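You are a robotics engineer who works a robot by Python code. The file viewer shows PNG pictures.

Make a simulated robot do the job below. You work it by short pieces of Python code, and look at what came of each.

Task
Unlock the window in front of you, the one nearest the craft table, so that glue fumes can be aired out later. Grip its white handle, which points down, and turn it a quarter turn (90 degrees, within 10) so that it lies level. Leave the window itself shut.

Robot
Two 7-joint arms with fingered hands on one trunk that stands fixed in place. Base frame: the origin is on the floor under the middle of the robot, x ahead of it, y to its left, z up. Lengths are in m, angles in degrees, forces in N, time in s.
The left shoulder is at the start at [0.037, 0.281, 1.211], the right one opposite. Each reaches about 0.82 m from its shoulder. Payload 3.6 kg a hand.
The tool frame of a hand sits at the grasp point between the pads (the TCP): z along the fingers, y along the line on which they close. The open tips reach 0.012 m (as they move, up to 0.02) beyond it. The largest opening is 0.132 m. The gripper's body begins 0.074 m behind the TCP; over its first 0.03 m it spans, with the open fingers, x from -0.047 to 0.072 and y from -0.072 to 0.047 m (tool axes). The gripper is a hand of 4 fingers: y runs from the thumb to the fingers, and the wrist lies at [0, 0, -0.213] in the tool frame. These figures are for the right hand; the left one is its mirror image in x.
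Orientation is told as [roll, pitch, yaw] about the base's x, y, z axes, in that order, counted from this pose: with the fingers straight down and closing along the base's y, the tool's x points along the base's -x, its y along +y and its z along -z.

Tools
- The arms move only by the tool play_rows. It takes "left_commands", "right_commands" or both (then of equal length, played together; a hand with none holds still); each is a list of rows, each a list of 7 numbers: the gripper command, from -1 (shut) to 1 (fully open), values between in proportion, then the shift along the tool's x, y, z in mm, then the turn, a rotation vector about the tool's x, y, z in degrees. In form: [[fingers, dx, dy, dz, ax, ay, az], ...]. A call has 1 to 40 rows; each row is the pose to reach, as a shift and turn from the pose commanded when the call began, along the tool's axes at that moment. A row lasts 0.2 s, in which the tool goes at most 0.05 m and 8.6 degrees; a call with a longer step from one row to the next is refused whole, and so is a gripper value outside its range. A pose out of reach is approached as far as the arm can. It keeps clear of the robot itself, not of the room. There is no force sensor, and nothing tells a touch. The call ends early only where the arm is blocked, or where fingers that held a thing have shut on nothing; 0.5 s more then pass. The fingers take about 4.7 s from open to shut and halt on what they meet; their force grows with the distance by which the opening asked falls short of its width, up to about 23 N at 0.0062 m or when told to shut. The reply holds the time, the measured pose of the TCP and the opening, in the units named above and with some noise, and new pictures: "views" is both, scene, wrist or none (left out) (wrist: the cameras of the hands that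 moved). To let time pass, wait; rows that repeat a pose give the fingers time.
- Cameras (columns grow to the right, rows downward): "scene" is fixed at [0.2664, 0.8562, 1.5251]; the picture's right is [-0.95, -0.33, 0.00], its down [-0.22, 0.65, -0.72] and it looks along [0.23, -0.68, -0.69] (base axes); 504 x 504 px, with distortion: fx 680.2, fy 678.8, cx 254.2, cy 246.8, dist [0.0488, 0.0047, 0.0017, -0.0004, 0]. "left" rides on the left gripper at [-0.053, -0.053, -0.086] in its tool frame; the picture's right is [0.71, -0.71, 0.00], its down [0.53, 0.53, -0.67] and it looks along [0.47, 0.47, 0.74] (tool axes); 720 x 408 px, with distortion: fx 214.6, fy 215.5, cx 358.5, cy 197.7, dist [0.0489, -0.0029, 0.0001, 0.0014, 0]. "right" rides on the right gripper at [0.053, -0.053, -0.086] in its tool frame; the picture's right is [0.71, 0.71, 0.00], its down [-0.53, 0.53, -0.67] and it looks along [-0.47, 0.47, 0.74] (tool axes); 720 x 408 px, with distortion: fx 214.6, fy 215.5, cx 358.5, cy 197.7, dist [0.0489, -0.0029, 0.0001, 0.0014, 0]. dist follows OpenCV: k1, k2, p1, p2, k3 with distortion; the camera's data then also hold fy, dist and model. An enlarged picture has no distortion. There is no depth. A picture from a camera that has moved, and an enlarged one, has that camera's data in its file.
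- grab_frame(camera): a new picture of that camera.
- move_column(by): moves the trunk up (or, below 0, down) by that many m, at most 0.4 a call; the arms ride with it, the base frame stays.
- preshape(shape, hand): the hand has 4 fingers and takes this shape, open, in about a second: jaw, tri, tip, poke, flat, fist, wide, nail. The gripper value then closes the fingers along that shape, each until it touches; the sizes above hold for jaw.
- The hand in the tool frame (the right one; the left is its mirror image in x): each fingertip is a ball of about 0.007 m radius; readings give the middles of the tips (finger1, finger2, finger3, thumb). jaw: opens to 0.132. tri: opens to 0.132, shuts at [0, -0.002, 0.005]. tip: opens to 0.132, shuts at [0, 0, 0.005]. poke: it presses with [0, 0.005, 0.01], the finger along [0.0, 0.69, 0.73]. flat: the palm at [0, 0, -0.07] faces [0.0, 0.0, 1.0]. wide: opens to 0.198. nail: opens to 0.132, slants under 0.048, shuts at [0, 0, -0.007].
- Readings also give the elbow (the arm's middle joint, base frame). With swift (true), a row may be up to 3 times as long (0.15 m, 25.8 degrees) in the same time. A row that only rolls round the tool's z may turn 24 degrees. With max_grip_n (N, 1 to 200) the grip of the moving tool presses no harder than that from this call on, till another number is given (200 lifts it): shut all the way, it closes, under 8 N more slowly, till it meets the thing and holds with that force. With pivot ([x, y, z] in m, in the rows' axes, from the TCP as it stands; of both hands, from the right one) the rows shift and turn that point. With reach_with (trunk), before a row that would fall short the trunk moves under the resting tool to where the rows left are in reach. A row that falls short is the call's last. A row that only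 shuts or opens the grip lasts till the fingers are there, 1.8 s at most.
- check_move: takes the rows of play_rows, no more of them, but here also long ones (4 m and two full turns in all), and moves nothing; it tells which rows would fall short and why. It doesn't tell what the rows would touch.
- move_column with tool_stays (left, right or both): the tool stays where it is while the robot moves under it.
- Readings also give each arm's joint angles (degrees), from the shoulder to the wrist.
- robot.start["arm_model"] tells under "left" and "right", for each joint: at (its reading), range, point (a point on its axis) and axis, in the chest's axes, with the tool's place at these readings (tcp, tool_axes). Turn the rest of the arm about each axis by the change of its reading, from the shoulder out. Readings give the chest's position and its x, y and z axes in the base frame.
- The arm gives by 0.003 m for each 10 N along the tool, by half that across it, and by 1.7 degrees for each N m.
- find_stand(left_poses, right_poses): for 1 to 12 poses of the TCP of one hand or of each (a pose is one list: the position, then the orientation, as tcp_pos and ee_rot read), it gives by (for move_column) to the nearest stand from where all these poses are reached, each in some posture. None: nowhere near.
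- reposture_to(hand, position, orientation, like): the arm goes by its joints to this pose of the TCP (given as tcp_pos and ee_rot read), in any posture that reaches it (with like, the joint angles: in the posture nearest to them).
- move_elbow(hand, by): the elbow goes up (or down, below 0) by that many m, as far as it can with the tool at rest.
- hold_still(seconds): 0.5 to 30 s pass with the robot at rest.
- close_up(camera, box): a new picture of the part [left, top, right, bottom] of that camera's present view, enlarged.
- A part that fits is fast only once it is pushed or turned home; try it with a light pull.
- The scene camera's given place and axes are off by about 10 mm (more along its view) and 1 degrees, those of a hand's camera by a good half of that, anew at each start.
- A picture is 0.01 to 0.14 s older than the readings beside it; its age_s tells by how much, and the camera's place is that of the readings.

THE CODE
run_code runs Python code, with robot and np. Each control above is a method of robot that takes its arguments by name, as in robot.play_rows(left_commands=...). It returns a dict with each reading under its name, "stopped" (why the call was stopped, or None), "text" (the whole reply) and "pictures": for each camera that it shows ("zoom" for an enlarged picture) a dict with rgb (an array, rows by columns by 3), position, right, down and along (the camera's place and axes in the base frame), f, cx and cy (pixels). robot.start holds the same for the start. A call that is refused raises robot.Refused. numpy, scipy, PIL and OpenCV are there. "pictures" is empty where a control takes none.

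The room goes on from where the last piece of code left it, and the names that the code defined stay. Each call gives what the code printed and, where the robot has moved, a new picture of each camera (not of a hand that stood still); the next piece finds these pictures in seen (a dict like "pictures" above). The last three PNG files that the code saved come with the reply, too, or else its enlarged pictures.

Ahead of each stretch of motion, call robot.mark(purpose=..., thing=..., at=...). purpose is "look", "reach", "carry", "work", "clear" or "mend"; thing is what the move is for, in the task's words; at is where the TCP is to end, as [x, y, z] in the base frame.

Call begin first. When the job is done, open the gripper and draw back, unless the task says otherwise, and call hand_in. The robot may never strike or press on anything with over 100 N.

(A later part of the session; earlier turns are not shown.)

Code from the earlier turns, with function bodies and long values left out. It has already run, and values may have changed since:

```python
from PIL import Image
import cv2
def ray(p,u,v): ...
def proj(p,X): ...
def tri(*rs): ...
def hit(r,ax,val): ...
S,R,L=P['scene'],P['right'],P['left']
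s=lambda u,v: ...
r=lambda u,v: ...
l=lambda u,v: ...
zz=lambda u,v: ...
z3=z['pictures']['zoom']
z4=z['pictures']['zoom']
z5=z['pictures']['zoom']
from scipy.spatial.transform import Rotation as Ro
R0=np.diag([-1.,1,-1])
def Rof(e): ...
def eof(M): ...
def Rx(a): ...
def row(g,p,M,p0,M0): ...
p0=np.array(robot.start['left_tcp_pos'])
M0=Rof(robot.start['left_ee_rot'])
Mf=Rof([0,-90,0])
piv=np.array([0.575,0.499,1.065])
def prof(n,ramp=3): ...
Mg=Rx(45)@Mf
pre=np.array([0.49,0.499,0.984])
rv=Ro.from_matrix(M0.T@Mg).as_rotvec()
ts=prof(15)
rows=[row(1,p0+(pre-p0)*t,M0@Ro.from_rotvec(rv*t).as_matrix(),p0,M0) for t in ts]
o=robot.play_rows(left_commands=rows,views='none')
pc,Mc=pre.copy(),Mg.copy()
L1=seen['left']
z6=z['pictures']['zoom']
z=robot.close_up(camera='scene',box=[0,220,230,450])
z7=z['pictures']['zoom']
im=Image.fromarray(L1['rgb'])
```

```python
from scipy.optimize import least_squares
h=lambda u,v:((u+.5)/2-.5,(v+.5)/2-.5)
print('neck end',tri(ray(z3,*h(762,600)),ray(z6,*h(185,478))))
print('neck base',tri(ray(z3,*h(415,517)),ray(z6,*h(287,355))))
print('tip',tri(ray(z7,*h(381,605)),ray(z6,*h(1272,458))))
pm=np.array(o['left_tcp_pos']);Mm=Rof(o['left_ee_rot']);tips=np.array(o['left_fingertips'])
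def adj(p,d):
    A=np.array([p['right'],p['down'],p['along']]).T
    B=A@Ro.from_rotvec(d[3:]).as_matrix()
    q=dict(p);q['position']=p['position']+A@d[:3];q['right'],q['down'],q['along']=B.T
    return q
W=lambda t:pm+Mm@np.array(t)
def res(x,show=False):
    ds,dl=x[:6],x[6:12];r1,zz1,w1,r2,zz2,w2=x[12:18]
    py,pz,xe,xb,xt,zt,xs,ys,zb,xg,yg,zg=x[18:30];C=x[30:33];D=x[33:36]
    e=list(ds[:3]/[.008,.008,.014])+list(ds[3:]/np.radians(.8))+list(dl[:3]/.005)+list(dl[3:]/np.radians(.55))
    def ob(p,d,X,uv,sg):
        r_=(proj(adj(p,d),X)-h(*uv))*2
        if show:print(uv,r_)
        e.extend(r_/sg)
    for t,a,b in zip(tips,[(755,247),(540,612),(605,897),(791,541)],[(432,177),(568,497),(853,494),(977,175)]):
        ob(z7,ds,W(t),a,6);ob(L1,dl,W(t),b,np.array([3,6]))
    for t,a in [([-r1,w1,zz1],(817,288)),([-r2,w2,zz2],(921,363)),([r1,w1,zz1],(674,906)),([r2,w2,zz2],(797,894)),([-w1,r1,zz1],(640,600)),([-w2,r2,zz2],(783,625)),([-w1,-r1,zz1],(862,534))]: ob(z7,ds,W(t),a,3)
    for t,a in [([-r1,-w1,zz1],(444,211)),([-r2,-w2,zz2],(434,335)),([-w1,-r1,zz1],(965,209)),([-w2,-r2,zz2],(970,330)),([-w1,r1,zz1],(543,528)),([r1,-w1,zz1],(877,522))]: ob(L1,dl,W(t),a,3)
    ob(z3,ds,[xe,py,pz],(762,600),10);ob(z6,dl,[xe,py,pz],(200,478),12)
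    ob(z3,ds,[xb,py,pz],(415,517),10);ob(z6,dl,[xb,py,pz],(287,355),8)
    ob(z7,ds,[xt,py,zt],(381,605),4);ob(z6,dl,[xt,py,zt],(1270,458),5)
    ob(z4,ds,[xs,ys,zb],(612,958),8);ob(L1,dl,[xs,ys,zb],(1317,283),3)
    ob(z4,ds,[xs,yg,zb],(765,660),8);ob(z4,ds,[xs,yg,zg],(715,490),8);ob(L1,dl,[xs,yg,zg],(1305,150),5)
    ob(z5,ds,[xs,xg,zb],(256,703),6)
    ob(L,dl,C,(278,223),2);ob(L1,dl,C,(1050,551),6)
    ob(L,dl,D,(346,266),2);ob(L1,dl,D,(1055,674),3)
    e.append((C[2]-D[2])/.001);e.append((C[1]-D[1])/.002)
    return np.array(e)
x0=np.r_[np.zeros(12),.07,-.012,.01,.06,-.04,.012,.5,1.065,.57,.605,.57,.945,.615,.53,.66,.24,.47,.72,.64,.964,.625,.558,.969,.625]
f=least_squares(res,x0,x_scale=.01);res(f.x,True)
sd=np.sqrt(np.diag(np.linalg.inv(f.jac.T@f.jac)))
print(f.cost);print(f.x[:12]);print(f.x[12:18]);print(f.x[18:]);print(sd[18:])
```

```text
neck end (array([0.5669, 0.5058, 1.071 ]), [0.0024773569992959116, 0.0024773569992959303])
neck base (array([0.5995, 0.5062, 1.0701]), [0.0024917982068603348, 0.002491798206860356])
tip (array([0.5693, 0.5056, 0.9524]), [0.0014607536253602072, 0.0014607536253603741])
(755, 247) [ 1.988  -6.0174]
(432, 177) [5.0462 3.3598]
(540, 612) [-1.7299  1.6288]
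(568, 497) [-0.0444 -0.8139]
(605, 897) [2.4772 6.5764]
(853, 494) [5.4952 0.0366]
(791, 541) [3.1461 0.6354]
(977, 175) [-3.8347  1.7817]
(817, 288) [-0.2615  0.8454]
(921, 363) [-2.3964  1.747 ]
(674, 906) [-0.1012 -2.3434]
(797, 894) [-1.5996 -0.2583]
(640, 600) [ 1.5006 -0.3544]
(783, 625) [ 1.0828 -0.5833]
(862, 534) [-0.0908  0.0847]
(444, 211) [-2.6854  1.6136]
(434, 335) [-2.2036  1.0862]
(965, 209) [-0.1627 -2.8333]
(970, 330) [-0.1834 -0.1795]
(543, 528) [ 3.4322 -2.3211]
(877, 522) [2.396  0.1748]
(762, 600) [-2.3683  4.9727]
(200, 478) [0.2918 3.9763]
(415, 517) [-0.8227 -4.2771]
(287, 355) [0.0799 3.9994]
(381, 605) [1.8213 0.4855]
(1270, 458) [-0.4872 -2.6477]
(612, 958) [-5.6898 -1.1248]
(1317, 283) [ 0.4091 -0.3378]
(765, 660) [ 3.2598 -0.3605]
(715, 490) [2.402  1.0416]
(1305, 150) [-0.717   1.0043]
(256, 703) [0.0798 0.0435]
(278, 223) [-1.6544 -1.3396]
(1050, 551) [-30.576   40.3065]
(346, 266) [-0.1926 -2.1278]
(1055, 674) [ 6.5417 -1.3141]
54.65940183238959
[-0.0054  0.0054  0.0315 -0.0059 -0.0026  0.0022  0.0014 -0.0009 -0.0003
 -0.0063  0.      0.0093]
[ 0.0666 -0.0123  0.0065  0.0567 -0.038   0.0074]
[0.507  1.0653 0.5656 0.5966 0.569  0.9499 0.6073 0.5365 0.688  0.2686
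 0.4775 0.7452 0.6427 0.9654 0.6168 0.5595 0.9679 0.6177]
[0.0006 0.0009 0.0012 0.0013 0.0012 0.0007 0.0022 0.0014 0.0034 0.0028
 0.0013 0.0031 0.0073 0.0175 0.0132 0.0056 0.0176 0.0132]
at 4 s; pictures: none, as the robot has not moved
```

```python
def res2(x):
    e=res(x);e[-8:-6]=0;return e
f=least_squares(res2,x0,x_scale=.01,loss='soft_l1');res(f.x,True)
sd=np.sqrt(np.diag(np.linalg.pinv(f.jac.T@f.jac)))
print(f.cost);print(f.x[:12]);print(f.x[12:18]);print(f.x[18:]);print(sd[18:])
ds,dl=f.x[:6],f.x[6:12]
q=adj(z6,dl)
for u,a,b in [(300,394,557),(650,397,553),(950,394,540),(1265,391,526)]:
    A=hit(ray(q,*h(u,(a+b)/2)),1,f.x[18]);print(A,np.linalg.norm(np.cross(A-q['position'],ray(q,*h(u,a))[1]))*2)
```

```text
(755, 247) [ 1.6509 -7.3686]
(432, 177) [5.3737 1.3703]
(540, 612) [-2.8827  1.5206]
(568, 497) [-1.4776 -0.756 ]
(605, 897) [1.9447 7.6465]
(853, 494) [4.465  0.7954]
(791, 541) [3.1922 0.4841]
(977, 175) [-3.5257  2.8319]
(817, 288) [-0.2839  0.2293]
(921, 363) [-2.1173  1.3265]
(674, 906) [-0.0319 -1.9309]
(797, 894) [-1.1606 -0.1181]
(640, 600) [ 1.1015 -0.2823]
(783, 625) [ 1.0004 -0.2115]
(862, 534) [0.0483 0.1986]
(444, 211) [-1.5438  0.3033]
(434, 335) [-0.9863 -0.2175]
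(965, 209) [ 0.0599 -1.3586]
(970, 330) [0.4352 0.7076]
(543, 528) [ 2.2862 -2.3176]
(877, 522) [1.0627 0.8901]
(762, 600) [-1.6039  4.9126]
(200, 478) [0.0425 1.5349]
(415, 517) [-0.1385 -4.1338]
(287, 355) [-0.0698  2.3875]
(381, 605) [1.0413 0.4298]
(1270, 458) [-0.3381 -1.5975]
(612, 958) [-5.7348 -1.0622]
(1317, 283) [ 0.3263 -0.2387]
(765, 660) [ 3.0188 -0.0046]
(715, 490) [1.7073 0.3935]
(1305, 150) [-0.3452  1.1212]
(256, 703) [-0.0294 -0.016 ]
(278, 223) [-0.3389  0.5975]
(1050, 551) [-36.988   46.2569]
(346, 266) [-0.3918 -2.4361]
(1055, 674) [0.0379 2.6732]
10.158375014623068
[-0.0055  0.0061  0.0337 -0.0055 -0.0029  0.0028  0.001  -0.0006 -0.0002
 -0.0035  0.0043  0.0058]
[ 0.0665 -0.0123  0.0064  0.0565 -0.038   0.0072]
[0.5068 1.0648 0.5653 0.5962 0.569  0.9497 0.6082 0.5352 0.6862 0.2672
 0.4763 0.7437 0.6311 0.9503 0.6339 0.5524 0.9507 0.6339]
[0.0007 0.0011 0.0013 0.0015 0.0014 0.0008 0.0026 0.0016 0.0045 0.0034
 0.0015 0.0039 0.0082 0.0198 0.0149 0.0064 0.02   0.0148]
[0.566  0.5068 1.0543] 0.01683791465569775
[0.5656 0.5068 1.0167] 0.01603726787883802
[0.567  0.5068 0.9845] 0.015077675186588578
[0.5685 0.5068 0.9502] 0.014053072421541123
at 4 s; pictures: none, as the robot has not moved
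```

```python
gp=np.array([0.570,0.5066,0.986])
ts=prof(7,2.5)
rows=[row(1-0.7*(i+1)/7,pc+(gp-pc)*t,Mg,pc,Mc) for i,t in enumerate(ts)]
robot.mark(purpose='reach',thing='white window handle',at=gp.tolist())
o2=robot.play_rows(left_commands=rows,views='none')
print(o2['text'])
pc=gp.copy()
z=robot.close_up(camera='scene',box=[0,220,230,450]);z8=z['pictures']['zoom']
im=Image.fromarray(z8['rgb']);im.resize((im.width*2,im.height*2),Image.LANCZOS).save('z8.png')
L2=robot.grab_frame(camera='left')['pictures']['left']
im=Image.fromarray(L2['rgb']);im.resize((im.width*2,im.height*2),Image.LANCZOS).save('l2.png')
py,pz,xe,xb,xt,zt=f.x[18:24]
for X in ([xe,py,pz],[xb,py,pz],[xt,py,zt]): print((proj(adj(L2,dl),X)+.5)*2)
```

```text
clock: 6.0
left_tcp_pos: [0.568, 0.5064, 0.9863]
left_ee_rot: [89.9, -45.1, -90.0]
left_finger_gap: 0.0898
left_shape: jaw
left_fingertips: [[-0.0501, -0.0001, 0.0049], [-0.0007, 0.0496, 0.0058], [0.0501, -0.0004, 0.0052], [-0.0007, -0.0513, 0.0055]]
left_joint angles: [3.3, 41.5, 3.4, 93.2, -142.1, 7.1, -131.4]
left_elbow: [0.0668, 0.491, 0.9732]
right_tcp_pos: [0.4177, 0.024, 1.189]
right_ee_rot: [0.0, 0.1, 0.0]
right_finger_gap: 0.132
right_shape: jaw
right_fingertips: [[0.0725, -0.0007, 0.0049], [0.0001, 0.0719, 0.0052], [-0.0718, 0.0006, 0.0045], [-0.0001, -0.0724, 0.0048]]
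right_joint angles: [99.0, 16.2, -48.3, 75.4, 91.6, -115.2, -8.9]
right_elbow: [0.3493, -0.2276, 1.2791]
left joints allow a turn about the tool's z of: [60.0, -360.0]
trunk travel left (down, up): [-0.481, 0.194]
chest position: [0.0035, 0.0017, 1.203]
chest axes: [[0.9999, -0.0001, -0.0143], [0.0001, 1.0, 0.0], [0.0143, 0.0, 0.9999]]
[406.543  409.4957]
[460.4101 339.69  ]
[853.1205 396.5637]
at 6 s; pictures: scene, left, z8.png, l2.png
```

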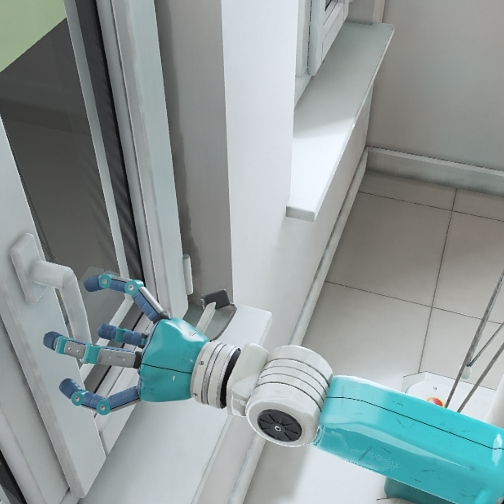

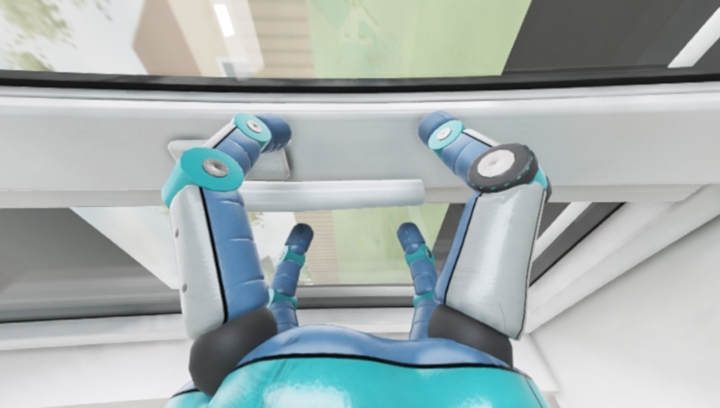

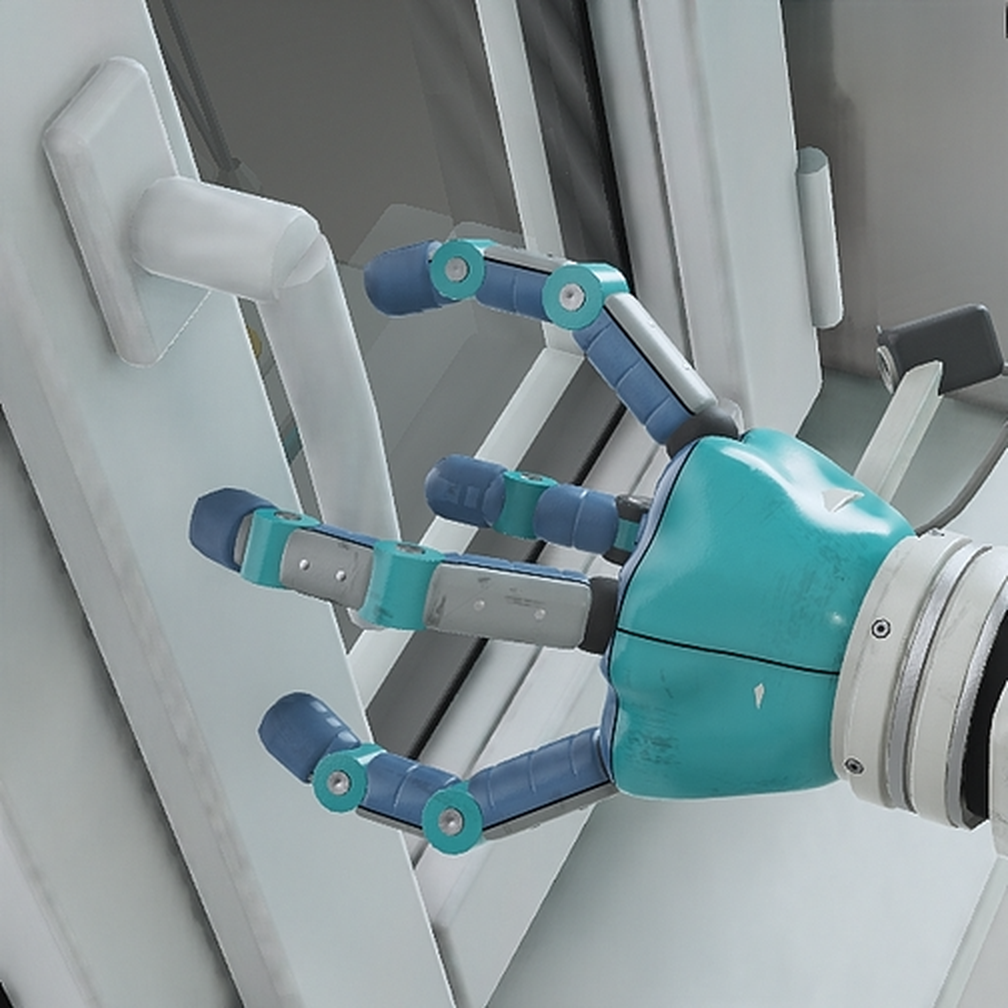

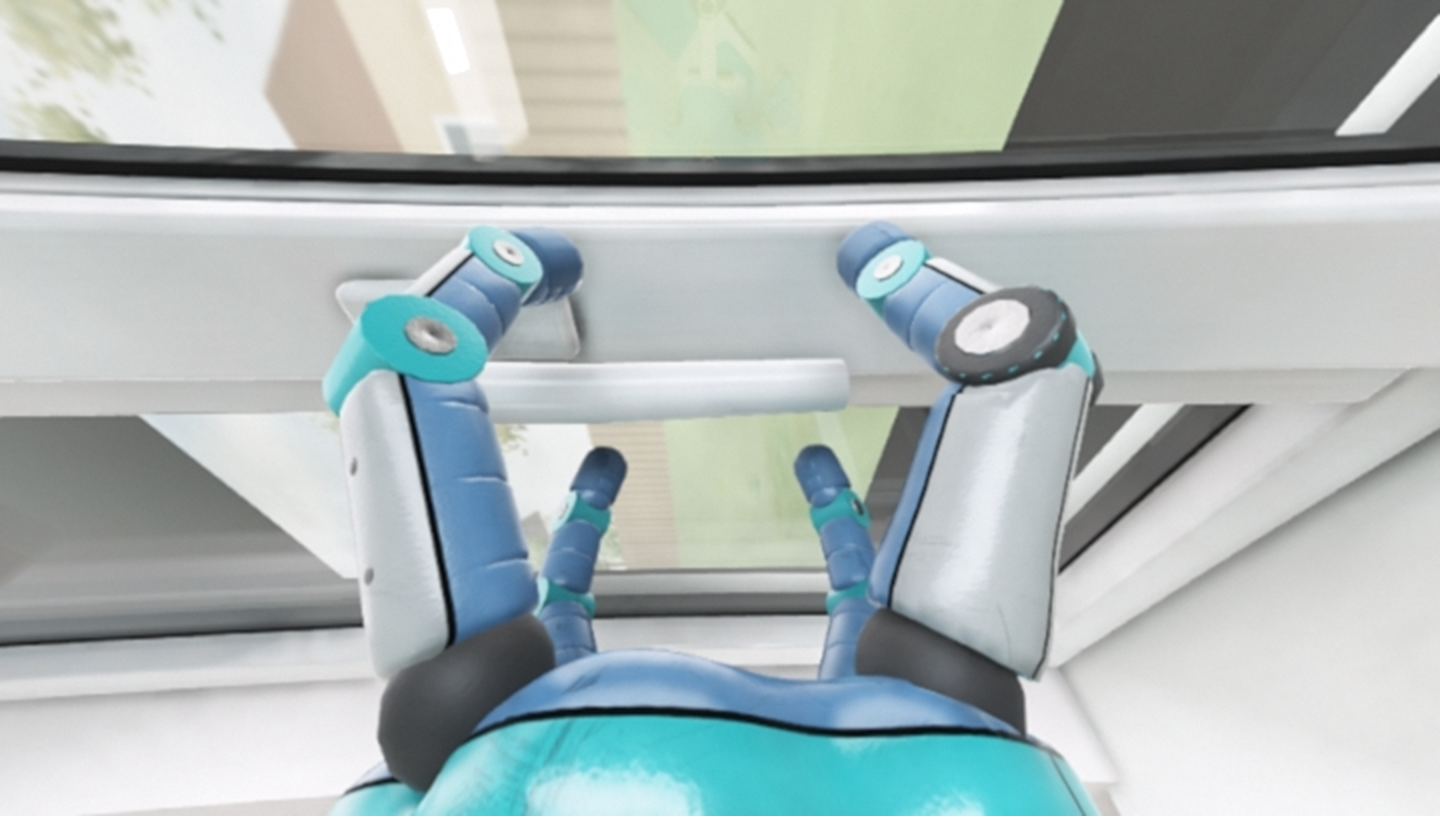

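```python
z=robot.close_up(camera='left',box=[160,100,450,265]);z9=z['pictures']['zoom']
im=Image.fromarray(z9['rgb']);im.resize((im.width*2,im.height*2),Image.LANCZOS).save('z9.png')
print(z9['position'],L2['position'],seen['left']['position'],z6['position'],L1['position'])
print(z9['along'],L2['along'],z6['along'],L1['along'])
print(tri(ray(adj(L2,dl),*h(845,385)),ray(adj(z6,dl),*h(1270,458))))
```

```text
[0.4839 0.4303 0.9872] [0.4839 0.4303 0.9872] [0.4839 0.4303 0.9872] [0.4032 0.4233 0.9843] [0.4032 0.4233 0.9843]
[ 0.7446  0.6675 -0.0013] [ 0.7446  0.6675 -0.0013] [ 0.7454  0.6666 -0.0003] [ 0.7454  0.6666 -0.0003]
(array([0.5814, 0.5134, 0.9473]), [0.00026454962685542276, 0.000264549626855881])
at 6 s; pictures: z9.png
```

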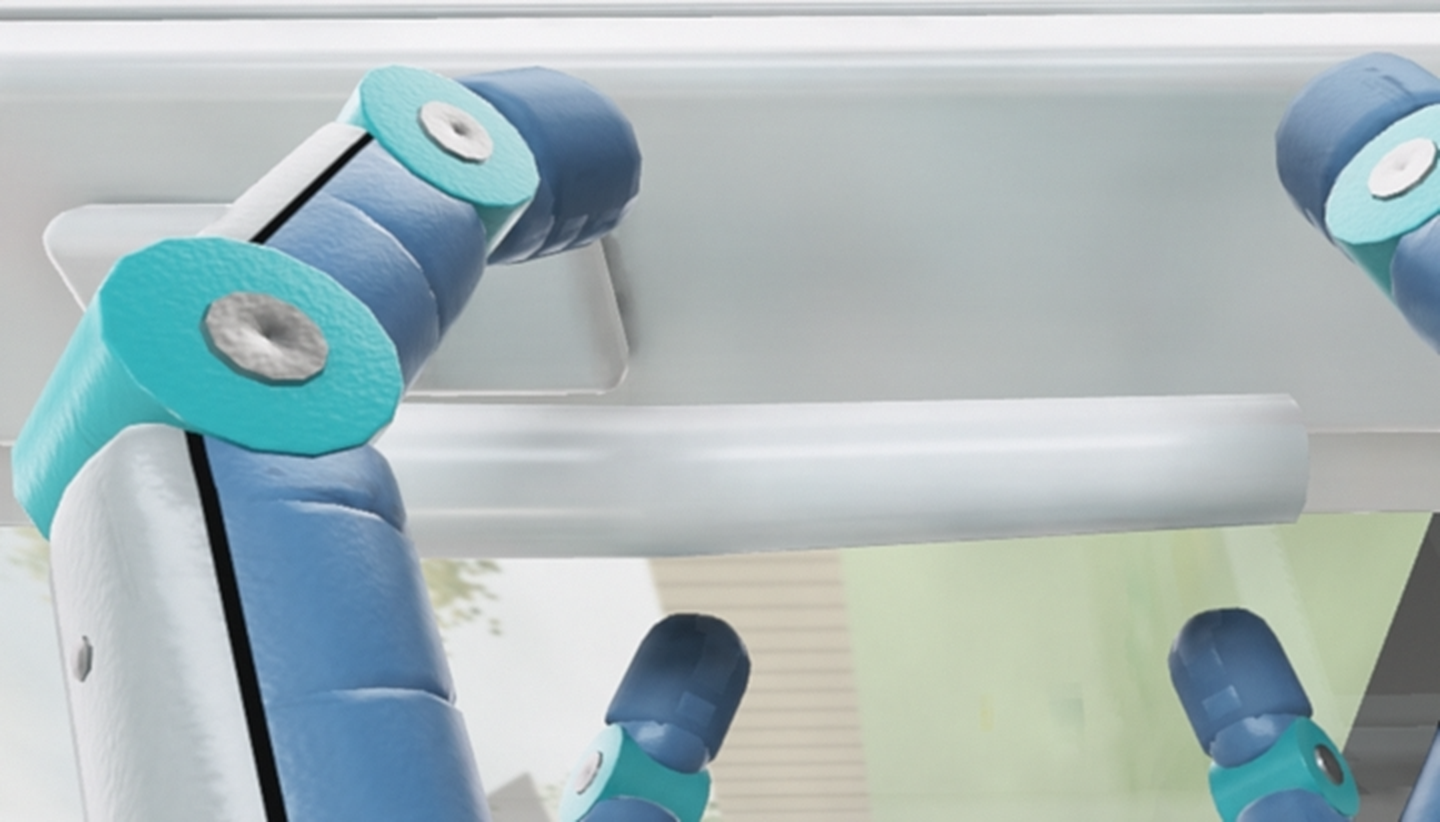

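```python
tips2=np.array(o2['left_fingertips']);Mm2=Rof(o2['left_ee_rot'])
def camR(p):return np.array([p['right'],p['down'],p['along']]).T
ct=M0.T@(L['position']-p0);print('cam in tool',ct, Rof(robot.start['right_ee_rot']).T@(R['position']-robot.start['right_tcp_pos']))
ct=np.array([-.0534,-.0534,-.0857])
T1=L1['position']-Mm@ct;T2=L2['position']-Mm2@ct;print(T1,T2)
def res3(x,show=False):
    ds,dl=x[:6],x[6:12];r1,zz1,w1,r2,zz2,w2=x[12:18]
    py,pz,xe,xb,xt,zt,xs,ys,zb,xg,yg,zg=x[18:30];e1=x[30:33];e2=x[33:36];hw,hl=x[36:38]
    e=list(ds[:3]/[.008,.008,.025])+list(ds[3:]/np.radians(.8))+list(dl[:3]/.005)+list(dl[3:]/np.radians(.55))+list(e1/.0006)+list(e2/.0006)
    def ob(p,d,X,uv,sg,off=0):
        r_=(proj(adj(p,d),np.array(X)-off)-h(*uv))*2
        if show:print(uv,r_)
        e.extend(r_/np.array(sg))
    W=lambda t:T1+e1+Mm@np.array(t);W2=lambda t:T2+e2+Mm2@np.array(t)
    for t,a,b in zip(tips,[(755,247),(540,612),(605,897),(791,541)],[(432,177),(568,497),(853,494),(977,175)]):
        ob(z7,ds,W(t),a,6);ob(L1,dl,W(t),b,[4,8],e1)
    for t,a,b in zip(tips2,[(390,287),(222,518),(293,722),(449,484)],[(565,145),(700,660),(1218,655),(1360,150)]):
        ob(z8,ds,W2(t),a,5);ob(z9,dl,W2(t),b,12,e2)
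    for t,a in [([-r1,w1,zz1],(817,288)),([-r2,w2,zz2],(921,363)),([r1,w1,zz1],(674,906)),([r2,w2,zz2],(797,894)),([-w1,r1,zz1],(640,600)),([-w2,r2,zz2],(783,625)),([-w1,-r1,zz1],(862,534))]: ob(z7,ds,W(t),a,2)
    for t,a in [([-r2-.0004,w2,zz2-.0002],(571,296)),([r2+.0004,w2,zz2-.0002],(450,821)),([-w2,r2+.0004,zz2-.0002],(405,549))]: ob(z8,ds,W2(t),a,2)
    for t,a in [([-r1,-w1,zz1],(444,211)),([-r2,-w2,zz2],(434,335)),([-w1,-r1,zz1],(965,209)),([-w2,-r2,zz2],(970,330)),([-w1,r1,zz1],(543,528)),([r1,-w1,zz1],(877,522))]: ob(L1,dl,W(t),a,3,e1)
    ob(z3,ds,[xe,py,pz],(762,600),10);ob(z6,dl,[xe,py,pz],(200,478),12,e1)
    ob(z3,ds,[xb,py,pz],(415,517),10);ob(z6,dl,[xb,py,pz],(287,355),8,e1)
    ob(z7,ds,[xt,py,zt],(381,605),3);ob(z6,dl,[xt,py,zt],(1269,458),3,e1);ob(z9,dl,[xt,py,zt],(1292,457),3,e2)
    ob(z4,ds,[xs,ys,zb],(612,958),8);ob(L1,dl,[xs,ys,zb],(1317,283),3,e1)
    ob(z4,ds,[xs,yg,zb],(765,660),8);ob(z4,ds,[xs,yg,zg],(715,490),8);ob(L1,dl,[xs,yg,zg],(1305,150),5,e1)
    ob(z5,ds,[xs,xg,zb],(256,703),6)
    ob(z6,dl,[xs,ys,.93],(1350,516),[1e4,4],e1);ob(z9,dl,[xs,ys,.93],(1370,432),[1e4,4],e2)
    ob(z6,dl,[xs,py-hw,1.06],(300,227),[1e4,3],e1);ob(z9,dl,[xs,py-hw,1.09],(150,204),[1e4,3],e2)
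    ob(z6,dl,[xs,py-hw+.004,pz-hl],(562,255),[4,20],e1);ob(z9,dl,[xs-.003,py-hw+.004,pz+hl],(44,240),[8,20],e2);ob(z9,dl,[xs,py+hw-.004,pz-hl],(629,345),[4,20],e2)
    return np.array(e)
f3=least_squares(res3,np.r_[f.x[:30],np.zeros(6),.016,.035],x_scale=.01,loss='soft_l1');res3(f3.x,True)
sd=np.sqrt(np.diag(np.linalg.pinv(f3.jac.T@f3.jac)))
print(f3.cost);print(f3.x[:12]);print(f3.x[12:18]);print(f3.x[18:]);print(sd[18:])
```

```text
cam in tool [-0.0546 -0.0547 -0.0855] [ 0.0528 -0.0533 -0.0857]
[0.489  0.4987 0.9841] [0.5697 0.5057 0.987 ]
(755, 247) [ 0.4132 -1.8702]
(432, 177) [12.4614  6.7925]
(540, 612) [0.5819 0.619 ]
(568, 497) [-0.0275 -1.5208]
(605, 897) [3.0249 2.771 ]
(853, 494) [ 2.0503 -0.4165]
(791, 541) [0.7515 1.4848]
(977, 175) [-10.9054   8.5736]
(390, 287) [ 4.8951 -3.8521]
(565, 145) [-10.4341   9.72  ]
(222, 518) [2.0297 1.5505]
(700, 660) [-7.402  -9.3644]
(293, 722) [-0.1193  1.6889]
(1218, 655) [ 9.3054 -2.8482]
(449, 484) [-2.612  -1.4417]
(1360, 150) [ -9.413  -16.3728]
(817, 288) [-0.1203 -0.4339]
(921, 363) [-1.2632  0.6544]
(674, 906) [-0.2389 -0.9655]
(797, 894) [-0.5633  0.5112]
(640, 600) [ 1.5227 -0.3504]
(783, 625) [1.5424 0.8548]
(862, 534) [-0.597   0.6553]
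(571, 296) [-2.0738 -0.1196]
(450, 821) [-2.0929 -0.7644]
(405, 549) [1.5597 0.2173]
(444, 211) [-1.3586 -0.0135]
(434, 335) [-1.2367  0.1169]
(965, 209) [ 0.0542 -1.441 ]
(970, 330) [2.1508 0.7869]
(543, 528) [ 1.8684 -1.5625]
(877, 522) [0.7893 1.0363]
(762, 600) [-1.9551 -0.1328]
(200, 478) [-6.2739  3.3099]
(415, 517) [-1.8544 -9.1127]
(287, 355) [-6.0812  4.4405]
(381, 605) [-0.8322  0.9701]
(1269, 458) [-0.3516 -1.2688]
(1292, 457) [0.145  1.3202]
(612, 958) [ 0.7269 -3.0959]
(1317, 283) [-0.2834 -0.0217]
(765, 660) [7.4398 0.4187]
(715, 490) [7.1926 1.1553]
(1305, 150) [-1.1481  2.1515]
(256, 703) [1.8319 0.9624]
(1350, 516) [-8.934  -1.7563]
(1370, 432) [-45.8344   3.7007]
(300, 227) [33.8625  0.6301]
(150, 204) [-8.501  -2.5276]
(562, 255) [2.6045 4.1478]
(44, 240) [12.8689  1.7352]
(629, 345) [ -0.593  -12.7281]
22.512014206030205
[-0.0062  0.004   0.024  -0.0042 -0.0002  0.003   0.0015 -0.0009 -0.0031
 -0.0009  0.0074  0.0067]
[ 0.0677 -0.0126  0.0065  0.0576 -0.0387  0.0071]
[ 0.5055  1.0667  0.5675  0.599   0.5716  0.949   0.6095  0.5333  0.6823
  0.2617  0.4739  0.7404  0.0011 -0.0003  0.001  -0.0014  0.0003 -0.0009
  0.0122  0.0344]
[0.0007 0.0015 0.0018 0.0019 0.0017 0.0012 0.0021 0.0011 0.0039 0.0032
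 0.0014 0.0034 0.0015 0.0005 0.0011 0.0015 0.0005 0.0011 0.0007 0.0008]
at 6 s; pictures: none, as the robot has not moved
```

```python
gp=np.array([0.5675,0.5057,0.986])
robot.mark(purpose='reach',thing='white window handle',at=gp.tolist())
rows=[row(-1,gp,Mg,pc,Mc)]*3
o3=robot.play_rows(left_commands=rows,views='none')
pc=gp.copy()
def show(o):
    print({k:v for k,v in o.items() if k.startswith('left') or k in('stopped','clock')})
def snap(n):
    z=robot.close_up(camera='scene',box=[0,170,230,400]);a=z['pictures']['zoom']
    im=Image.fromarray(a['rgb']);im.resize((im.width*2,im.height*2),Image.LANCZOS).save(f'{n}s.png')
    z=robot.close_up(camera='left',box=[160,100,450,265]);b=z['pictures']['zoom']
    im=Image.fromarray(b['rgb']);im.resize((im.width*2,im.height*2),Image.LANCZOS).save(f'{n}l.png')
    return a,b
show(o3);a3,b3=snap('g')
```

```text
{'stopped': None, 'clock': 7.1, 'left_tcp_pos': [0.5669, 0.5071, 0.986], 'left_ee_rot': [89.9, -45.1, -90.0], 'left_finger_gap': 0.0604, 'left_shape': 'jaw', 'left_fingertips': [[-0.0354, 0.0003, 0.0044], [0.0004, 0.0354, 0.0049], [0.0356, -0.0003, 0.0055], [0.0005, -0.038, 0.0053]], 'left_joint angles': [2.8, 41.4, 3.7, 93.7, -142.2, 7.2, -131.3], 'left_elbow': [0.0653, 0.4889, 0.9737], "left joints allow a turn about the tool's z of": [60.0, -360.0]}
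at 8 s; pictures: scene, left, gs.png, gl.png
```

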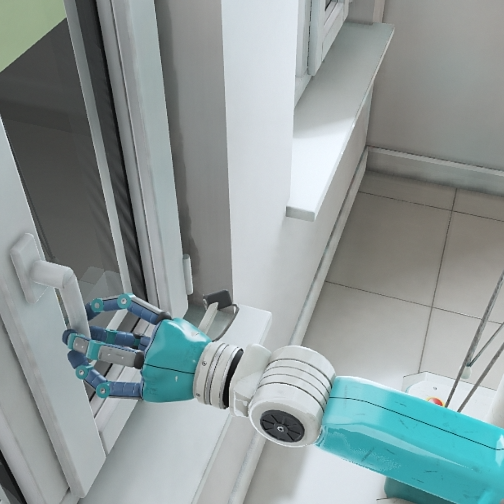

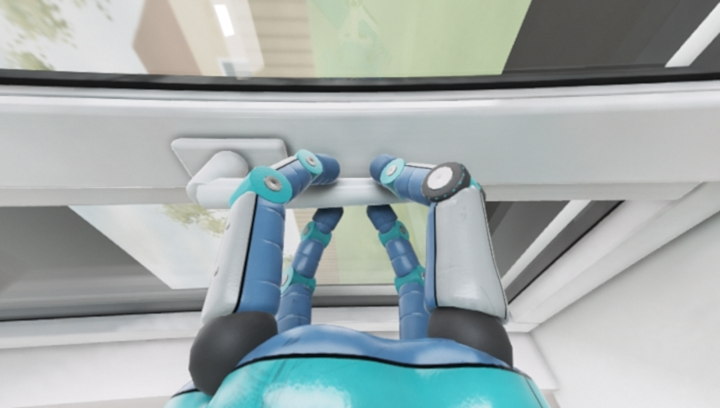

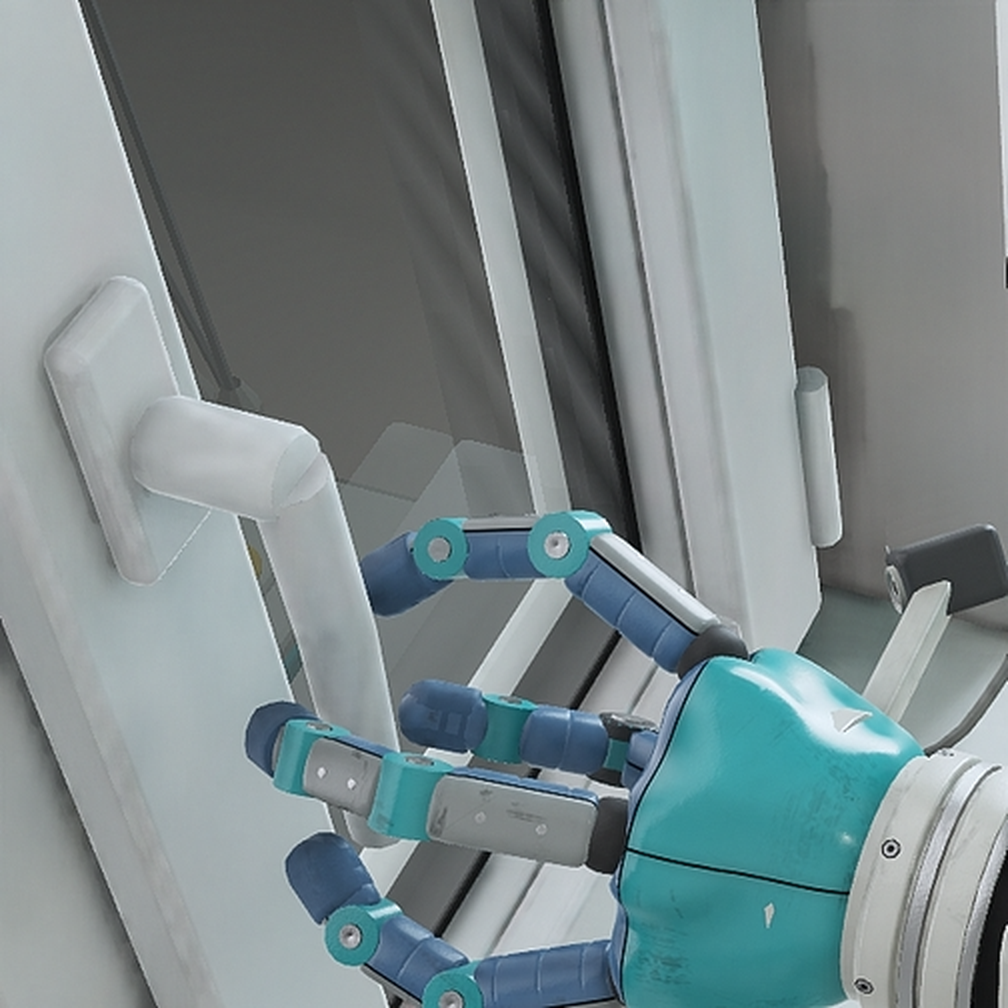

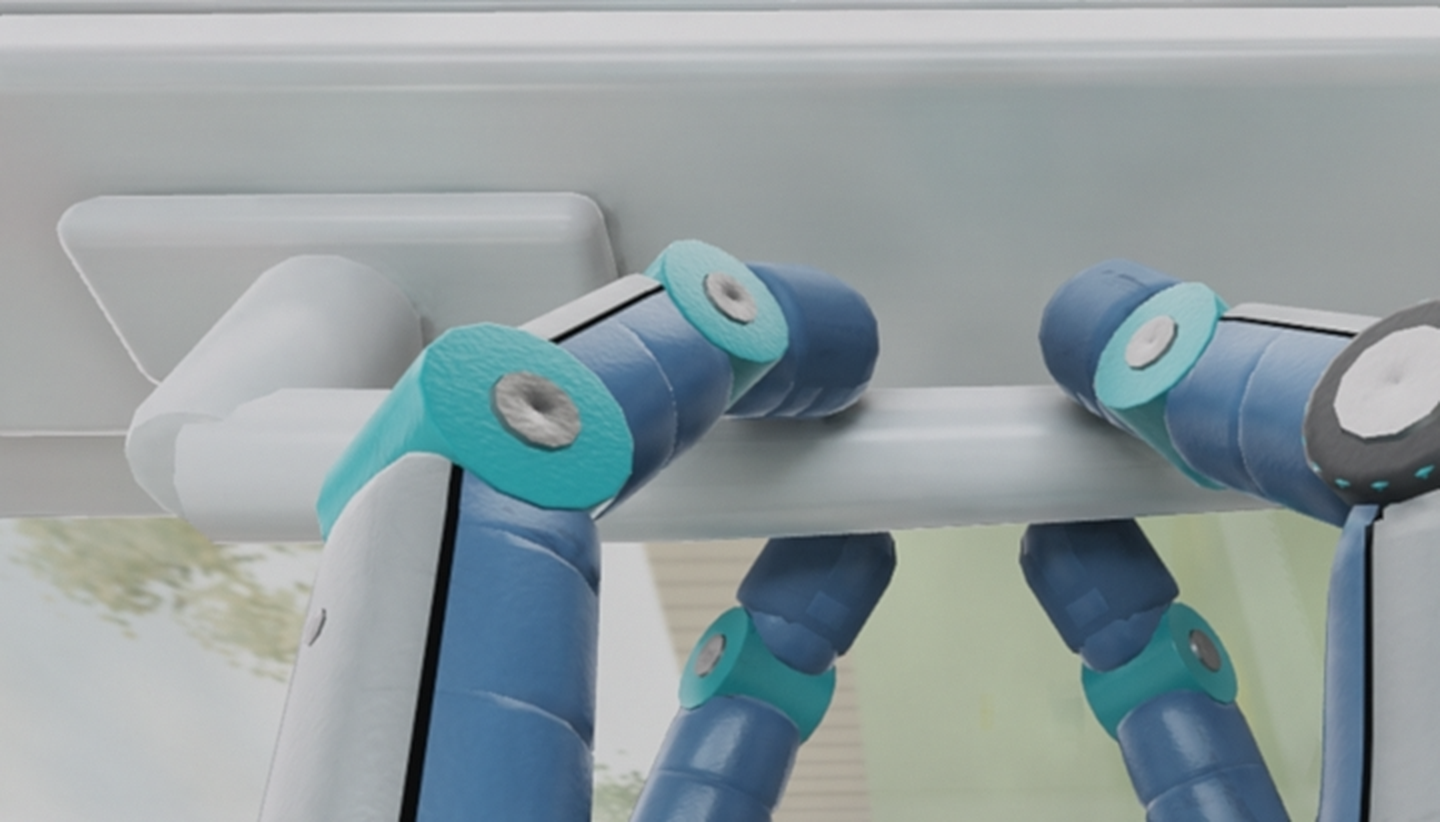

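```python
g=robot.grab_frame(camera='left');print(g['text']);a3,b3=snap('g')
```

```text
taken
at 8 s; pictures: gs.png, gl.png
```

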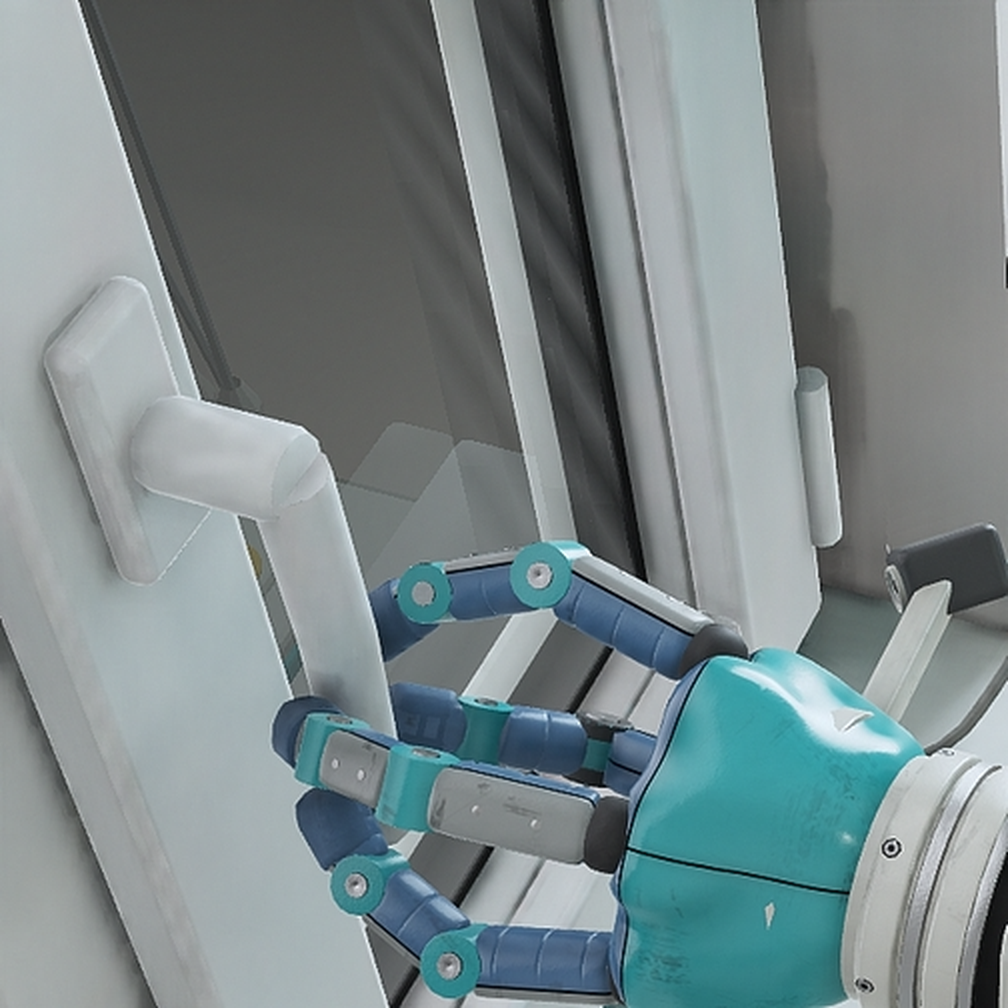

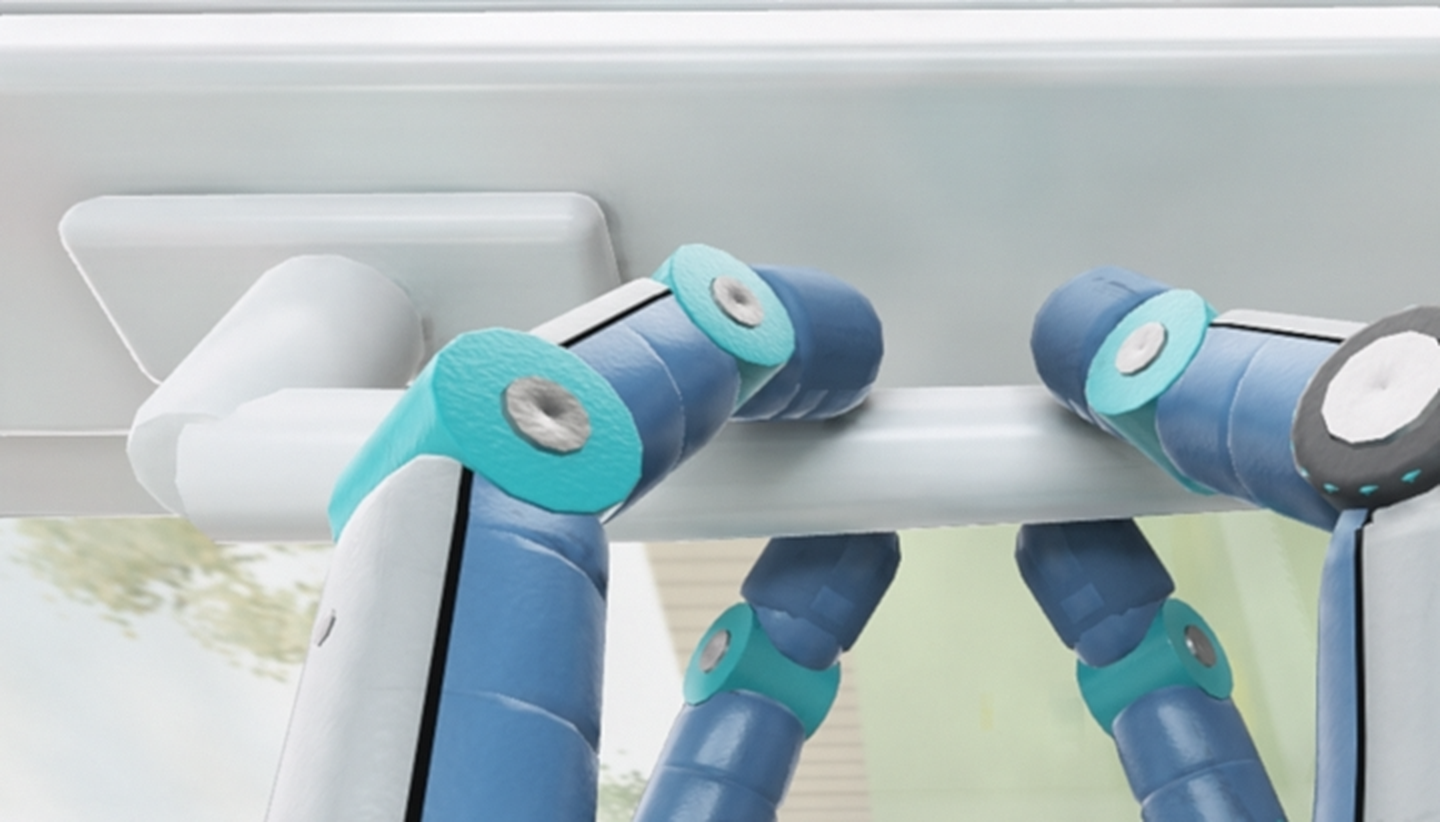

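```python
dl=f3.x[6:12];ds=f3.x[:6]
print(hit(ray(adj(b3,dl),*h(335,335)),1,.5057),hit(ray(adj(b3,dl),*h(210,478)),1,.5057))
piv=np.array([0.5675,0.5057,1.0662])
def pose(b): return piv+Rx(-b)@(gp-piv),Rx(-b)@Mg
robot.mark(purpose='work',thing='white window handle',at=pose(90)[0].tolist())
rows=[row(-1,*pose(b),pc,Mc) for b in (1.5,4.5,8.5,13,17,20)]
o4=robot.play_rows(left_commands=rows,views='none')
pc,Mc=pose(20)
show(o4);print(pc,Ro.from_matrix(Rof(o4['left_ee_rot'])@Mg.T).as_rotvec(degrees=True));a4,b4=snap('t')
```

```text
[0.5947 0.5057 1.0657] [0.5672 0.5057 1.0674]
{'stopped': None, 'clock': 10.0, 'left_tcp_pos': [0.5658, 0.4847, 0.9901], 'left_ee_rot': [89.2, -63.9, -89.0], 'left_finger_gap': 0.0255, 'left_shape': 'jaw', 'left_fingertips': [[-0.0165, 0.0003, 0.0036], [-0.0007, 0.0161, 0.004], [0.0181, 0.0, 0.0048], [0.0005, -0.0155, 0.0034]], 'left_joint angles': [3.4, 32.6, 9.2, 98.0, -138.9, 14.6, -124.4], 'left_elbow': [0.0663, 0.4519, 0.9483], "left joints allow a turn about the tool's z of": [80.0, -270.0]}
[0.5675 0.4783 0.9908] [-18.903    0.3023   0.3371]
at 10 s; pictures: scene, left, ts.png, tl.png
```

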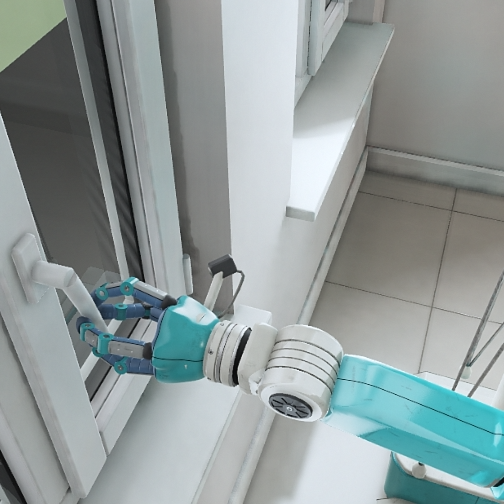

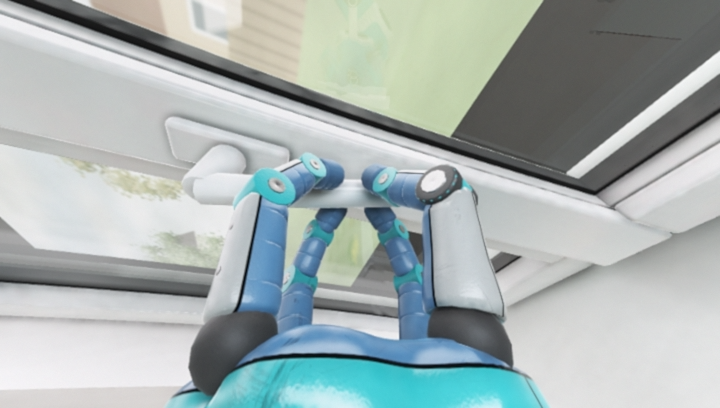

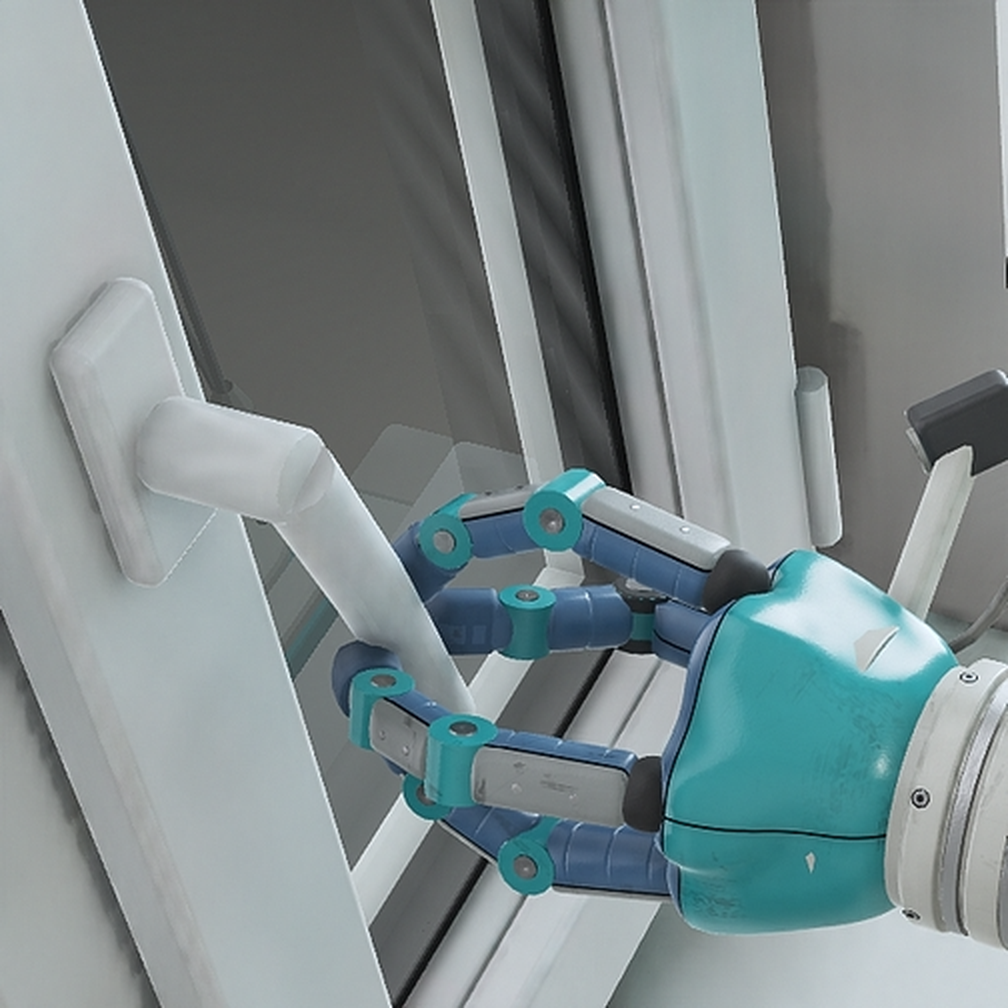

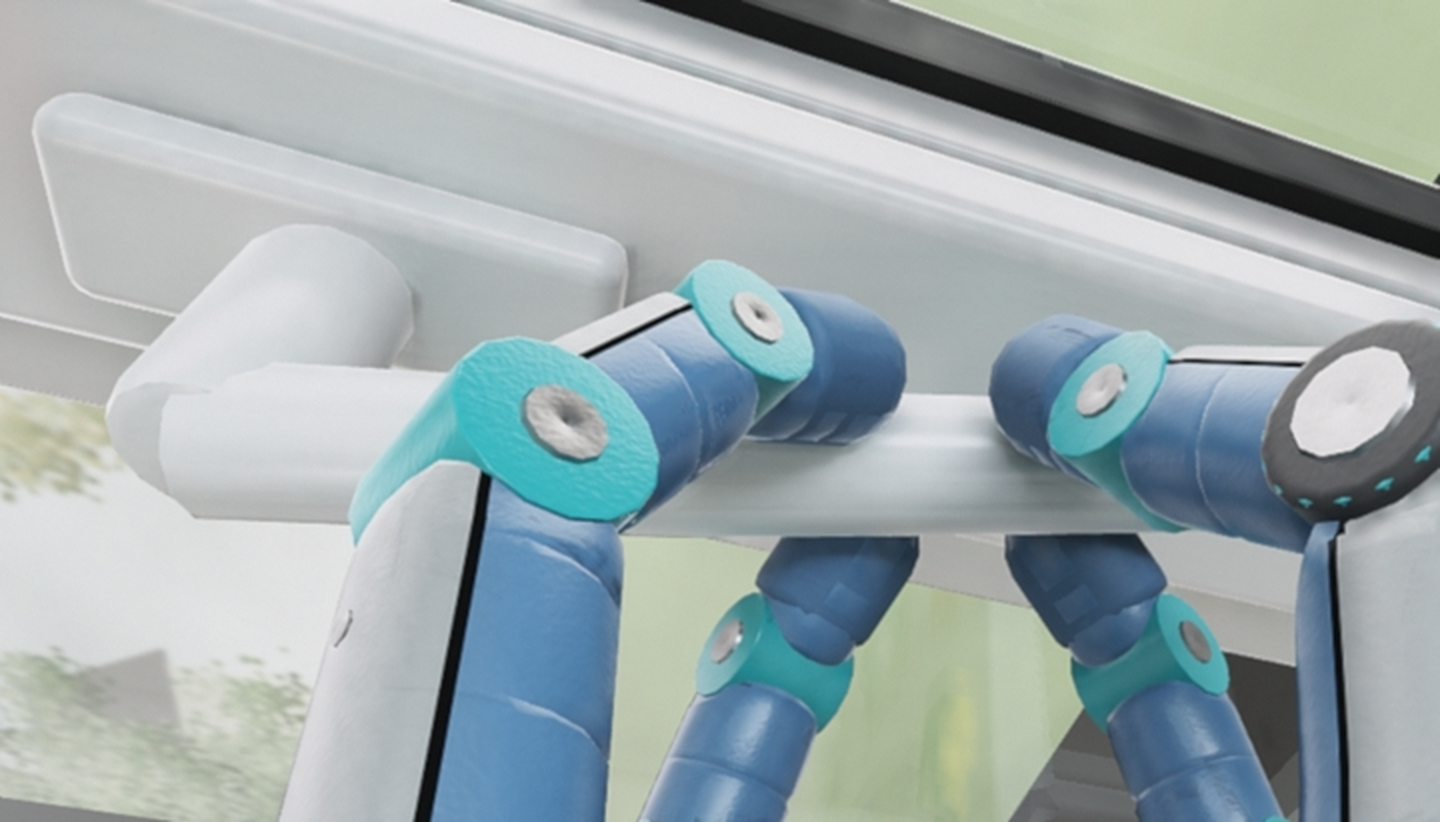

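```python
Ct=Mm.T@camR(L1)
def meas(n=6):
    ps=[];rs=[]
    for i in range(n):
        q=robot.grab_frame(camera='left')['pictures']['left'];M=camR(q)@Ct.T
        ps.append(q['position']-M@ct);rs.append(Ro.from_matrix(M@Mg.T).as_rotvec(degrees=True))
    return np.mean(ps,0),np.std(ps,0),np.mean(rs,0)
print(meas(),pc)
a4,b4=snap('t')
def overlay(a,angs,name,dx=0):
    im=cv2.resize(a['rgb'],None,fx=2,fy=2,interpolation=cv2.INTER_CUBIC)
    for b in angs:
        pts=[(proj(adj(a,ds),np.array([x+dx,.5055,1.0667])+Rx(-b)@[0,0,-r_])+.5)*2-.5 for x,r_ in[(.5675,0),(.5675,.05),(.5716,.118)]]
        cv2.polylines(im,[np.int32(pts)],False,(255,0,0),1,cv2.LINE_AA);cv2.putText(im,str(b),tuple(map(int,pts[-1])),0,.5,(255,255,0),1)
    Image.fromarray(im).save(name)
overlay(a4,[0,10,15,20],'ov.png',-.001)
```

```text
(array([0.5655, 0.4855, 0.9897]), array([0., 0., 0.]), array([-19.0226,   0.2702,   0.4536])) [0.5675 0.4783 0.9908]
at 10 s; pictures: ts.png, tl.png, ov.png
```

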